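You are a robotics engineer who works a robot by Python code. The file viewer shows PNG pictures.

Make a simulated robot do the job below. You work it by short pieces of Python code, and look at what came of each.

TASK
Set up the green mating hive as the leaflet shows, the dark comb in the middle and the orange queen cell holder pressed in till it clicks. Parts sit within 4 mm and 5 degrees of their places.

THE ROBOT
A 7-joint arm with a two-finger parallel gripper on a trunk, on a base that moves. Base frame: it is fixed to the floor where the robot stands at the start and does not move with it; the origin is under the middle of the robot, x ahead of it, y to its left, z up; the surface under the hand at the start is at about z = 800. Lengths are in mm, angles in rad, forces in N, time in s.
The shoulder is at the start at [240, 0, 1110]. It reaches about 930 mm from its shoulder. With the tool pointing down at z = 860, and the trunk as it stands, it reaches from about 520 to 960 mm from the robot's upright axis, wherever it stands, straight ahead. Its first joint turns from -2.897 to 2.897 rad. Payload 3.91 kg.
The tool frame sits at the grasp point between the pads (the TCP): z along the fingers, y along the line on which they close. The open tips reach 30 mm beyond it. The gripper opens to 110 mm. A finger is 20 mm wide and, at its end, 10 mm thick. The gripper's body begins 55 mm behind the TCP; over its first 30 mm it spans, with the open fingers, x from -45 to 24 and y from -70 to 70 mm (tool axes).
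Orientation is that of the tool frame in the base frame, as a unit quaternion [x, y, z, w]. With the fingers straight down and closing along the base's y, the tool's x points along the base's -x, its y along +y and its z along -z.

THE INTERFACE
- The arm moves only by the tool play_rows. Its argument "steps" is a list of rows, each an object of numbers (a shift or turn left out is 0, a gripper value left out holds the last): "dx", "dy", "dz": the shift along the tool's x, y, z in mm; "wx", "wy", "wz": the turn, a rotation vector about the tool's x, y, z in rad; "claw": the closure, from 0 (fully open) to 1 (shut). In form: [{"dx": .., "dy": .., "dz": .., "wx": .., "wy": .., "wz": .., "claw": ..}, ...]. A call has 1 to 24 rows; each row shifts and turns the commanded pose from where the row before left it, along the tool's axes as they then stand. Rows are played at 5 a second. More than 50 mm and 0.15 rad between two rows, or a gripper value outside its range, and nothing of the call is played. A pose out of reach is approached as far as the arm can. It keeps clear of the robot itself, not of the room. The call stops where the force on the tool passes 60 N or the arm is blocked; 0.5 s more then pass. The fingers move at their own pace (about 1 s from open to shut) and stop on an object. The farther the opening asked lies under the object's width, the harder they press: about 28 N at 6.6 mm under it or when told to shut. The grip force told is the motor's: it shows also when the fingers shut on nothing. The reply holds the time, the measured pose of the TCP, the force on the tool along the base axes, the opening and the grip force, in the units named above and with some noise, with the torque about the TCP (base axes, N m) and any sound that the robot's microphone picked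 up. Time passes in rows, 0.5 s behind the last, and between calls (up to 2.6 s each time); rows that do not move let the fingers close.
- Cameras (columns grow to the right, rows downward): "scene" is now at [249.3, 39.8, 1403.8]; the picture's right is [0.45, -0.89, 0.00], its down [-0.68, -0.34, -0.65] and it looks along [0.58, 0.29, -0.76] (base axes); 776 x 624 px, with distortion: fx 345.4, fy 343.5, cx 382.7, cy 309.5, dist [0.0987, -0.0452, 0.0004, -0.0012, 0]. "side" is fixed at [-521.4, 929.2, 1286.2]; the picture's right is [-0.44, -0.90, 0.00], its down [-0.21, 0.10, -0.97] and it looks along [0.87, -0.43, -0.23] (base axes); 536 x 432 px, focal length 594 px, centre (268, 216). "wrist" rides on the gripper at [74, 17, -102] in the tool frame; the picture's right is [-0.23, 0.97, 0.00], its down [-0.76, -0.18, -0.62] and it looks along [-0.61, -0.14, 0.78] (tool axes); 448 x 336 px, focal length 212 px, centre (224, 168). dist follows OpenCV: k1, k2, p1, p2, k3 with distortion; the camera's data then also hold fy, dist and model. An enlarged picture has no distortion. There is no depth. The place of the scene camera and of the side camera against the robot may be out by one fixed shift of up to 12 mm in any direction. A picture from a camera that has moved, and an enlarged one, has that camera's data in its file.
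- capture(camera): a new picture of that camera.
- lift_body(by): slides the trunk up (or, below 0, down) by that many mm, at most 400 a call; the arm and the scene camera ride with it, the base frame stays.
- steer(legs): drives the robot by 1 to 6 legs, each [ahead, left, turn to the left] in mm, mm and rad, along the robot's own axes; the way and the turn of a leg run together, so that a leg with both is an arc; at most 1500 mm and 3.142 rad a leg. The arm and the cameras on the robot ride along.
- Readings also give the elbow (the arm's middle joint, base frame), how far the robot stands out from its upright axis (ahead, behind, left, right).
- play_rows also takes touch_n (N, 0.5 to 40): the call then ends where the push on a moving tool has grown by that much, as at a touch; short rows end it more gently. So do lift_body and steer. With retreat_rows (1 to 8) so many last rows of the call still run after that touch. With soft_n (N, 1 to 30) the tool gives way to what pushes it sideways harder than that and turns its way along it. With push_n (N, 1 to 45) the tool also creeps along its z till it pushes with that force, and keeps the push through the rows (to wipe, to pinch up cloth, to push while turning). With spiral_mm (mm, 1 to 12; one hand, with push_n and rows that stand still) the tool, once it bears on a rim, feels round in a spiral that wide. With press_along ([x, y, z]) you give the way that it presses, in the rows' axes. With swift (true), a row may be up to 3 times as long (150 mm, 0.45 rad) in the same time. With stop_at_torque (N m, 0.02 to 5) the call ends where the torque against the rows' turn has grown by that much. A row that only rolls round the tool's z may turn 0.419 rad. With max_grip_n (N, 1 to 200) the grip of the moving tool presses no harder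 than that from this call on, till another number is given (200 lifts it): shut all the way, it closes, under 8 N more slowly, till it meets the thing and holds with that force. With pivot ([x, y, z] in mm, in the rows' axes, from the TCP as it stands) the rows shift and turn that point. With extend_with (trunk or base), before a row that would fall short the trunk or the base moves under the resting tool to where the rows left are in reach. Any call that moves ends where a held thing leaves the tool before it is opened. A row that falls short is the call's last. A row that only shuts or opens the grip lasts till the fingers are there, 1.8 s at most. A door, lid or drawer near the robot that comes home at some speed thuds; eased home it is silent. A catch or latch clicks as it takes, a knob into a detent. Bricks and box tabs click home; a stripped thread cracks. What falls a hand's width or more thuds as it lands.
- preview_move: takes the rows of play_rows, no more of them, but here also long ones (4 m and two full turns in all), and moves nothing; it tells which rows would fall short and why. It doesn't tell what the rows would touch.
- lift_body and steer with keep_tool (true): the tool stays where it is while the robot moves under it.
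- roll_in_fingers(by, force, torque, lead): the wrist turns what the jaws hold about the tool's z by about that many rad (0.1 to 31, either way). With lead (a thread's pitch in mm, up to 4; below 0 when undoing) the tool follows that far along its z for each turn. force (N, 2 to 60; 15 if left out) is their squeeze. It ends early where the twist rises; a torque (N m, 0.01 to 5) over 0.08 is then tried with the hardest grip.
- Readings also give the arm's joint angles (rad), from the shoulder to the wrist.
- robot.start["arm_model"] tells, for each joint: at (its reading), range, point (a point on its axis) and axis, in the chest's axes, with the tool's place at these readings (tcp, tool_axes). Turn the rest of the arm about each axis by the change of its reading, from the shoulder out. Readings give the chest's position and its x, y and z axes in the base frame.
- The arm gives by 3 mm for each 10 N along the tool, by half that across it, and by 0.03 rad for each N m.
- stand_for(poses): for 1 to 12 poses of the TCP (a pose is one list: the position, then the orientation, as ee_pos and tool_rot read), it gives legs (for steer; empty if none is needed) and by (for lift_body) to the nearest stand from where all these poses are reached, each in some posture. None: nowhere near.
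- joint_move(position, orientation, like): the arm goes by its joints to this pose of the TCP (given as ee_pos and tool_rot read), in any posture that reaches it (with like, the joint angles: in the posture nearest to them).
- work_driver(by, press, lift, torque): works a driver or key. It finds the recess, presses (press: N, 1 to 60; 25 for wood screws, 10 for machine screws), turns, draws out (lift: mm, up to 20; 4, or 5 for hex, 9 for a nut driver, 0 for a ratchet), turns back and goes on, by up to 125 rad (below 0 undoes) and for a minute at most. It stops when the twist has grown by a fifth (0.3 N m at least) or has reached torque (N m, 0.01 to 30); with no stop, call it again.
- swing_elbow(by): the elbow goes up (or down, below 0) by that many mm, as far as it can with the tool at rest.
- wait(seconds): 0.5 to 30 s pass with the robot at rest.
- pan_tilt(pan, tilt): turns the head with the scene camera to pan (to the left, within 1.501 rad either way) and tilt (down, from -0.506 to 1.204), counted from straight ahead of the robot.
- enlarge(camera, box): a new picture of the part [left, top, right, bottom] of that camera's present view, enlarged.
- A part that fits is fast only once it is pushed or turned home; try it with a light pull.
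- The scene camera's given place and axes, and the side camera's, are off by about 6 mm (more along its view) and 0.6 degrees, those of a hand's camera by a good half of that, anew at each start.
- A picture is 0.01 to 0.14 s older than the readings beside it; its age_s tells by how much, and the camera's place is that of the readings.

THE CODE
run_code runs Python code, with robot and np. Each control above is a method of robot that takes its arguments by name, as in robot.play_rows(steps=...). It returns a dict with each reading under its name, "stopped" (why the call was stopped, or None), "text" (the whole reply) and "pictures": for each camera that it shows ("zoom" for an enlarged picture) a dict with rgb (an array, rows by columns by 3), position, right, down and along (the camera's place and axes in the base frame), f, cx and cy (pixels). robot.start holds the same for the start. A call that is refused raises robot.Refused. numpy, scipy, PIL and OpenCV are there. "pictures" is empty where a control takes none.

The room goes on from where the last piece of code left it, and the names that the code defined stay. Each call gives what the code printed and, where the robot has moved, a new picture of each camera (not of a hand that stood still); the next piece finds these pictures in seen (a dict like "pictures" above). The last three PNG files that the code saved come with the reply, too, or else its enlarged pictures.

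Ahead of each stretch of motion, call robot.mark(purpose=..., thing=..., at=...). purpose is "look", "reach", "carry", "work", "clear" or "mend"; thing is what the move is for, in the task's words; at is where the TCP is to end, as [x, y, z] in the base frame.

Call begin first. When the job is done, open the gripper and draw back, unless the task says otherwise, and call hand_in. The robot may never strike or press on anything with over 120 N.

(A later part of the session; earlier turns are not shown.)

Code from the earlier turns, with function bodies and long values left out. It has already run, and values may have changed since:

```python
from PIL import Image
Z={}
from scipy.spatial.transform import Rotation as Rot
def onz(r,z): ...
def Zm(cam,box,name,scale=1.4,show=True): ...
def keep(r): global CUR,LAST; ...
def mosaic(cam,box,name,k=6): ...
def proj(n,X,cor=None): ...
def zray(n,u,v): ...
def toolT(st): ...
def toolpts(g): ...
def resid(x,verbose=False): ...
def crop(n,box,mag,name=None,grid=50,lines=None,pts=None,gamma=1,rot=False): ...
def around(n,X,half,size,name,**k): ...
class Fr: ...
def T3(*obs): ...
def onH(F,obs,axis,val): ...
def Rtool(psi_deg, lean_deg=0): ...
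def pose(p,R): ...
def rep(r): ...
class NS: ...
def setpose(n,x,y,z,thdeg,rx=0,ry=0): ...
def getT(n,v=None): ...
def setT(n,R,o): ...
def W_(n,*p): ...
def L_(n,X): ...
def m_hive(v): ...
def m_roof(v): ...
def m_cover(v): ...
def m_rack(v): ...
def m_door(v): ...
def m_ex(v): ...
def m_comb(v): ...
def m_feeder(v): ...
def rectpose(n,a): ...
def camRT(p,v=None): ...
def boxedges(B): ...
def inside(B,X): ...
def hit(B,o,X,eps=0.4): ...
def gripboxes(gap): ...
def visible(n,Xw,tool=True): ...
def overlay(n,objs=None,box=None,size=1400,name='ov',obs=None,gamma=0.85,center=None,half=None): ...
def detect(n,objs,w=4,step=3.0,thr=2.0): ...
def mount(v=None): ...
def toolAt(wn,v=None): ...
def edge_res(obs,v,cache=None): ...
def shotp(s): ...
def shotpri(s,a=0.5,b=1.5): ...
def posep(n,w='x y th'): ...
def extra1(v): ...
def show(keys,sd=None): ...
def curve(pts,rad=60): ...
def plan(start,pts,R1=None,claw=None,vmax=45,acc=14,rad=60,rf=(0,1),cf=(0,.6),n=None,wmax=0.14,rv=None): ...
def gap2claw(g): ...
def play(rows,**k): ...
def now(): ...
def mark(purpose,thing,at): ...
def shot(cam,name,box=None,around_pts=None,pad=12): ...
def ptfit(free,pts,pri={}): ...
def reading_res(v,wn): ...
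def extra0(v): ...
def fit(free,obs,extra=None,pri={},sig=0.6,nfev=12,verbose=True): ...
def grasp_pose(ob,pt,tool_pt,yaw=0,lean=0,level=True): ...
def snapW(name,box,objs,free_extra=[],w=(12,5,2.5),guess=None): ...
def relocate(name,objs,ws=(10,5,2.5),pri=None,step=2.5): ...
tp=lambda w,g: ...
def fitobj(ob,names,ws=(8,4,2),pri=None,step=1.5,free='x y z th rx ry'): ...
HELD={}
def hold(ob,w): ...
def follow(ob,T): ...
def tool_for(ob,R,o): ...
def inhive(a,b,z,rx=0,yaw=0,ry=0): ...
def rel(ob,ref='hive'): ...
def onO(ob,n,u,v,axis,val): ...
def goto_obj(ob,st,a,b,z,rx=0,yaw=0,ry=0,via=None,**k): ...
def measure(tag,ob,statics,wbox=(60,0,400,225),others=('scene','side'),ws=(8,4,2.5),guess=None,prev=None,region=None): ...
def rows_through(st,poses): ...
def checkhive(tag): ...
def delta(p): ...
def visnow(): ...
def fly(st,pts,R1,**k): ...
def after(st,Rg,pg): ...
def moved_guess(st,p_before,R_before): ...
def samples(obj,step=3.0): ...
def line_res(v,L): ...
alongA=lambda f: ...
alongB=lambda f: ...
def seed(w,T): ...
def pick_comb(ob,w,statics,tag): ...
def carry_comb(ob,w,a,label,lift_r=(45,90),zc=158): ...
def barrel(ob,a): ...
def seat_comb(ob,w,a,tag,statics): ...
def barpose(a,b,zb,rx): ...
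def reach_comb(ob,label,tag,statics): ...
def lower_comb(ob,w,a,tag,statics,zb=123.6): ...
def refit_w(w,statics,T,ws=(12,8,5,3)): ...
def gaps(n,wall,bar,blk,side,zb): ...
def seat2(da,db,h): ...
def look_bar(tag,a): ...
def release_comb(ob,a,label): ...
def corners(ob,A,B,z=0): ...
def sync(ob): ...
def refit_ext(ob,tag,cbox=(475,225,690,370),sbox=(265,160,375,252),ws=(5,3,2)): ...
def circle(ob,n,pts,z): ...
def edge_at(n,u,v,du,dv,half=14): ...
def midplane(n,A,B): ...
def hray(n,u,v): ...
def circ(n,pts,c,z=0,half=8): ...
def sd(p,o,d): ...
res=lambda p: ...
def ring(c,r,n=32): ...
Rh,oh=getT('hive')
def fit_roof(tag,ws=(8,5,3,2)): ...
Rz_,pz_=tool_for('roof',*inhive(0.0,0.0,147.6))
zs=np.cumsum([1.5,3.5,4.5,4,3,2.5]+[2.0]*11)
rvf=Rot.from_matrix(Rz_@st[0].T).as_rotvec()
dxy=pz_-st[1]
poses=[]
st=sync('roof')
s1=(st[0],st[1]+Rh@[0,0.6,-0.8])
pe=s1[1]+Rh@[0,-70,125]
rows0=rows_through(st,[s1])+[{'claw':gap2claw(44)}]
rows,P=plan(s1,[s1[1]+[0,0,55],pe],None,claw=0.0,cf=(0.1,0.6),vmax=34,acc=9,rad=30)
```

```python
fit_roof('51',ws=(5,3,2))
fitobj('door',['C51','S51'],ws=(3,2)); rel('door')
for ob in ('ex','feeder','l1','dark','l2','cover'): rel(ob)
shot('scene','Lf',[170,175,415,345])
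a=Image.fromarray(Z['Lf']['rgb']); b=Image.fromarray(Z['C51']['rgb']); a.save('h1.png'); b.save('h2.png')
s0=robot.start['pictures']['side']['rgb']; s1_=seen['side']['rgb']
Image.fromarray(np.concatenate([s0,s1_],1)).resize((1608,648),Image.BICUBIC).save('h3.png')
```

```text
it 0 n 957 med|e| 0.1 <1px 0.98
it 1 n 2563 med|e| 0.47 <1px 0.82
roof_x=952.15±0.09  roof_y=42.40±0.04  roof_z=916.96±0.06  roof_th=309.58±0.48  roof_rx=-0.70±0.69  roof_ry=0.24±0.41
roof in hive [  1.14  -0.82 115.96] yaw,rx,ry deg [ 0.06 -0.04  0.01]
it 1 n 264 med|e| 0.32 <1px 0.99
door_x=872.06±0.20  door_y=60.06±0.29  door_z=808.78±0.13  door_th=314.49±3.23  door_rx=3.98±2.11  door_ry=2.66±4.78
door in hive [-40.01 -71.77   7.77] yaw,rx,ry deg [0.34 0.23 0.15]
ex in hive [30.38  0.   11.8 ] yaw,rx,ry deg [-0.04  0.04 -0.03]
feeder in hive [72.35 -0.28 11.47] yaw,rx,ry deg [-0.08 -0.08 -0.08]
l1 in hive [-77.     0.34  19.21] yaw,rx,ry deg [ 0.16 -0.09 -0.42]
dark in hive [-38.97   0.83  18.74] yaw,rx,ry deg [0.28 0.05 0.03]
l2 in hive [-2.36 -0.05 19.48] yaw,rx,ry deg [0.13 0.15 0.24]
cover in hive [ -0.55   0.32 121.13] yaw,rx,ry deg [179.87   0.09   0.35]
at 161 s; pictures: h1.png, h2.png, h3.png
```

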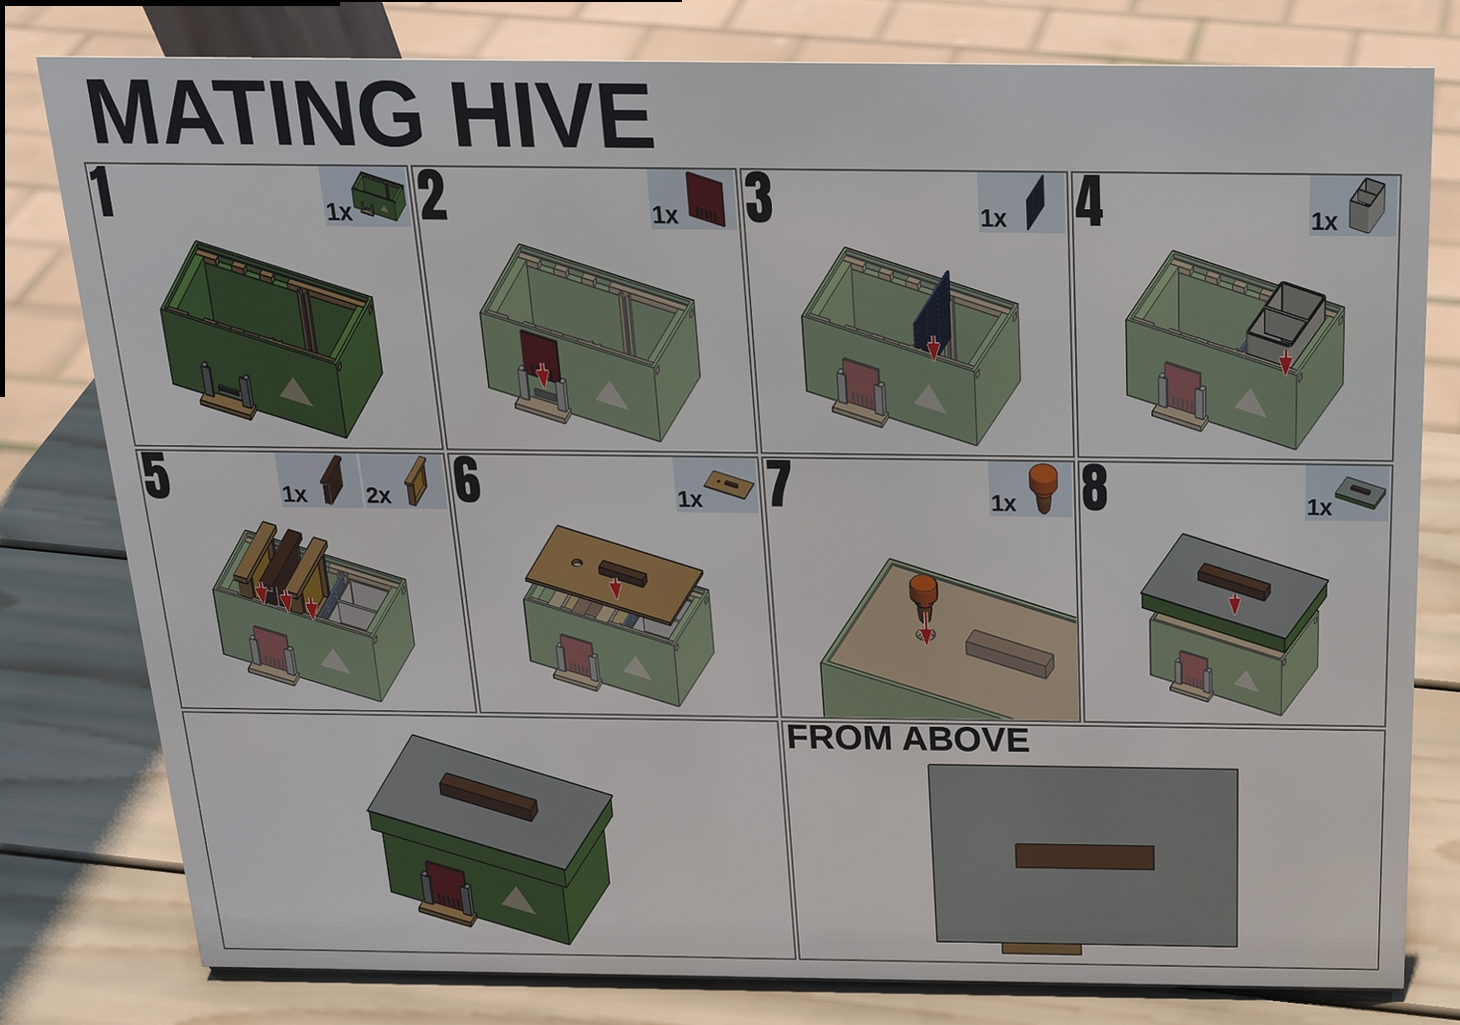

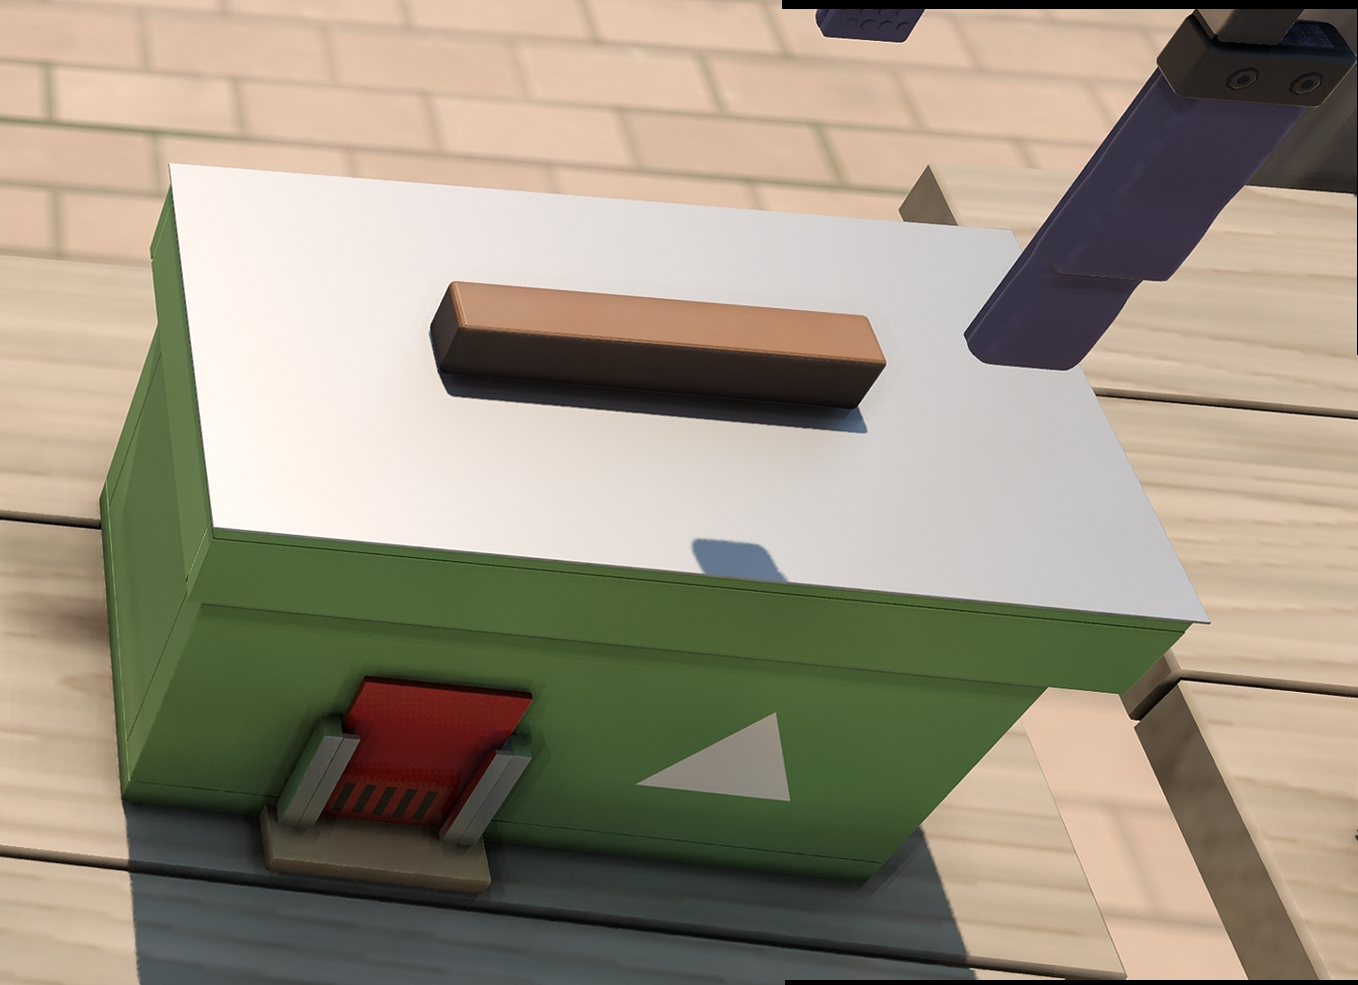

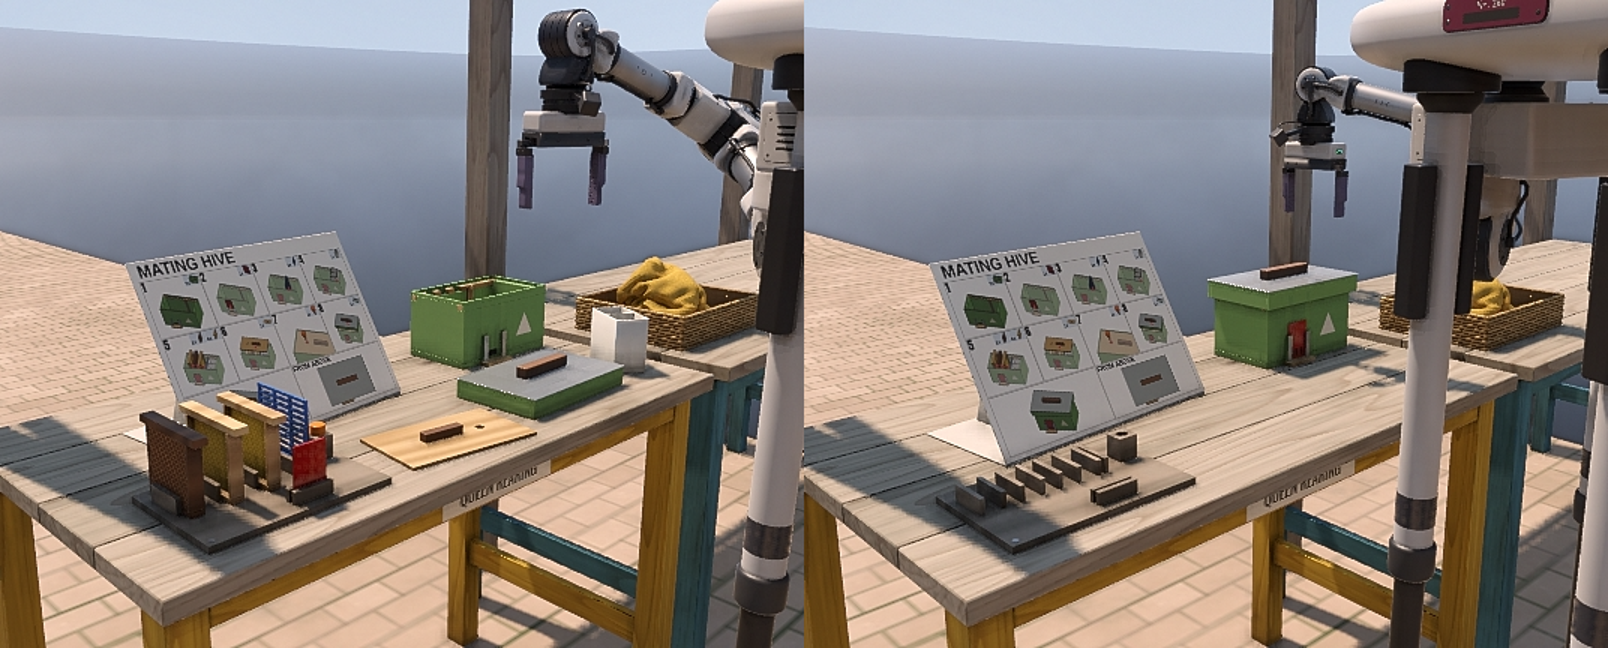

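Request:
hand_in()

```text
Handed in.
```

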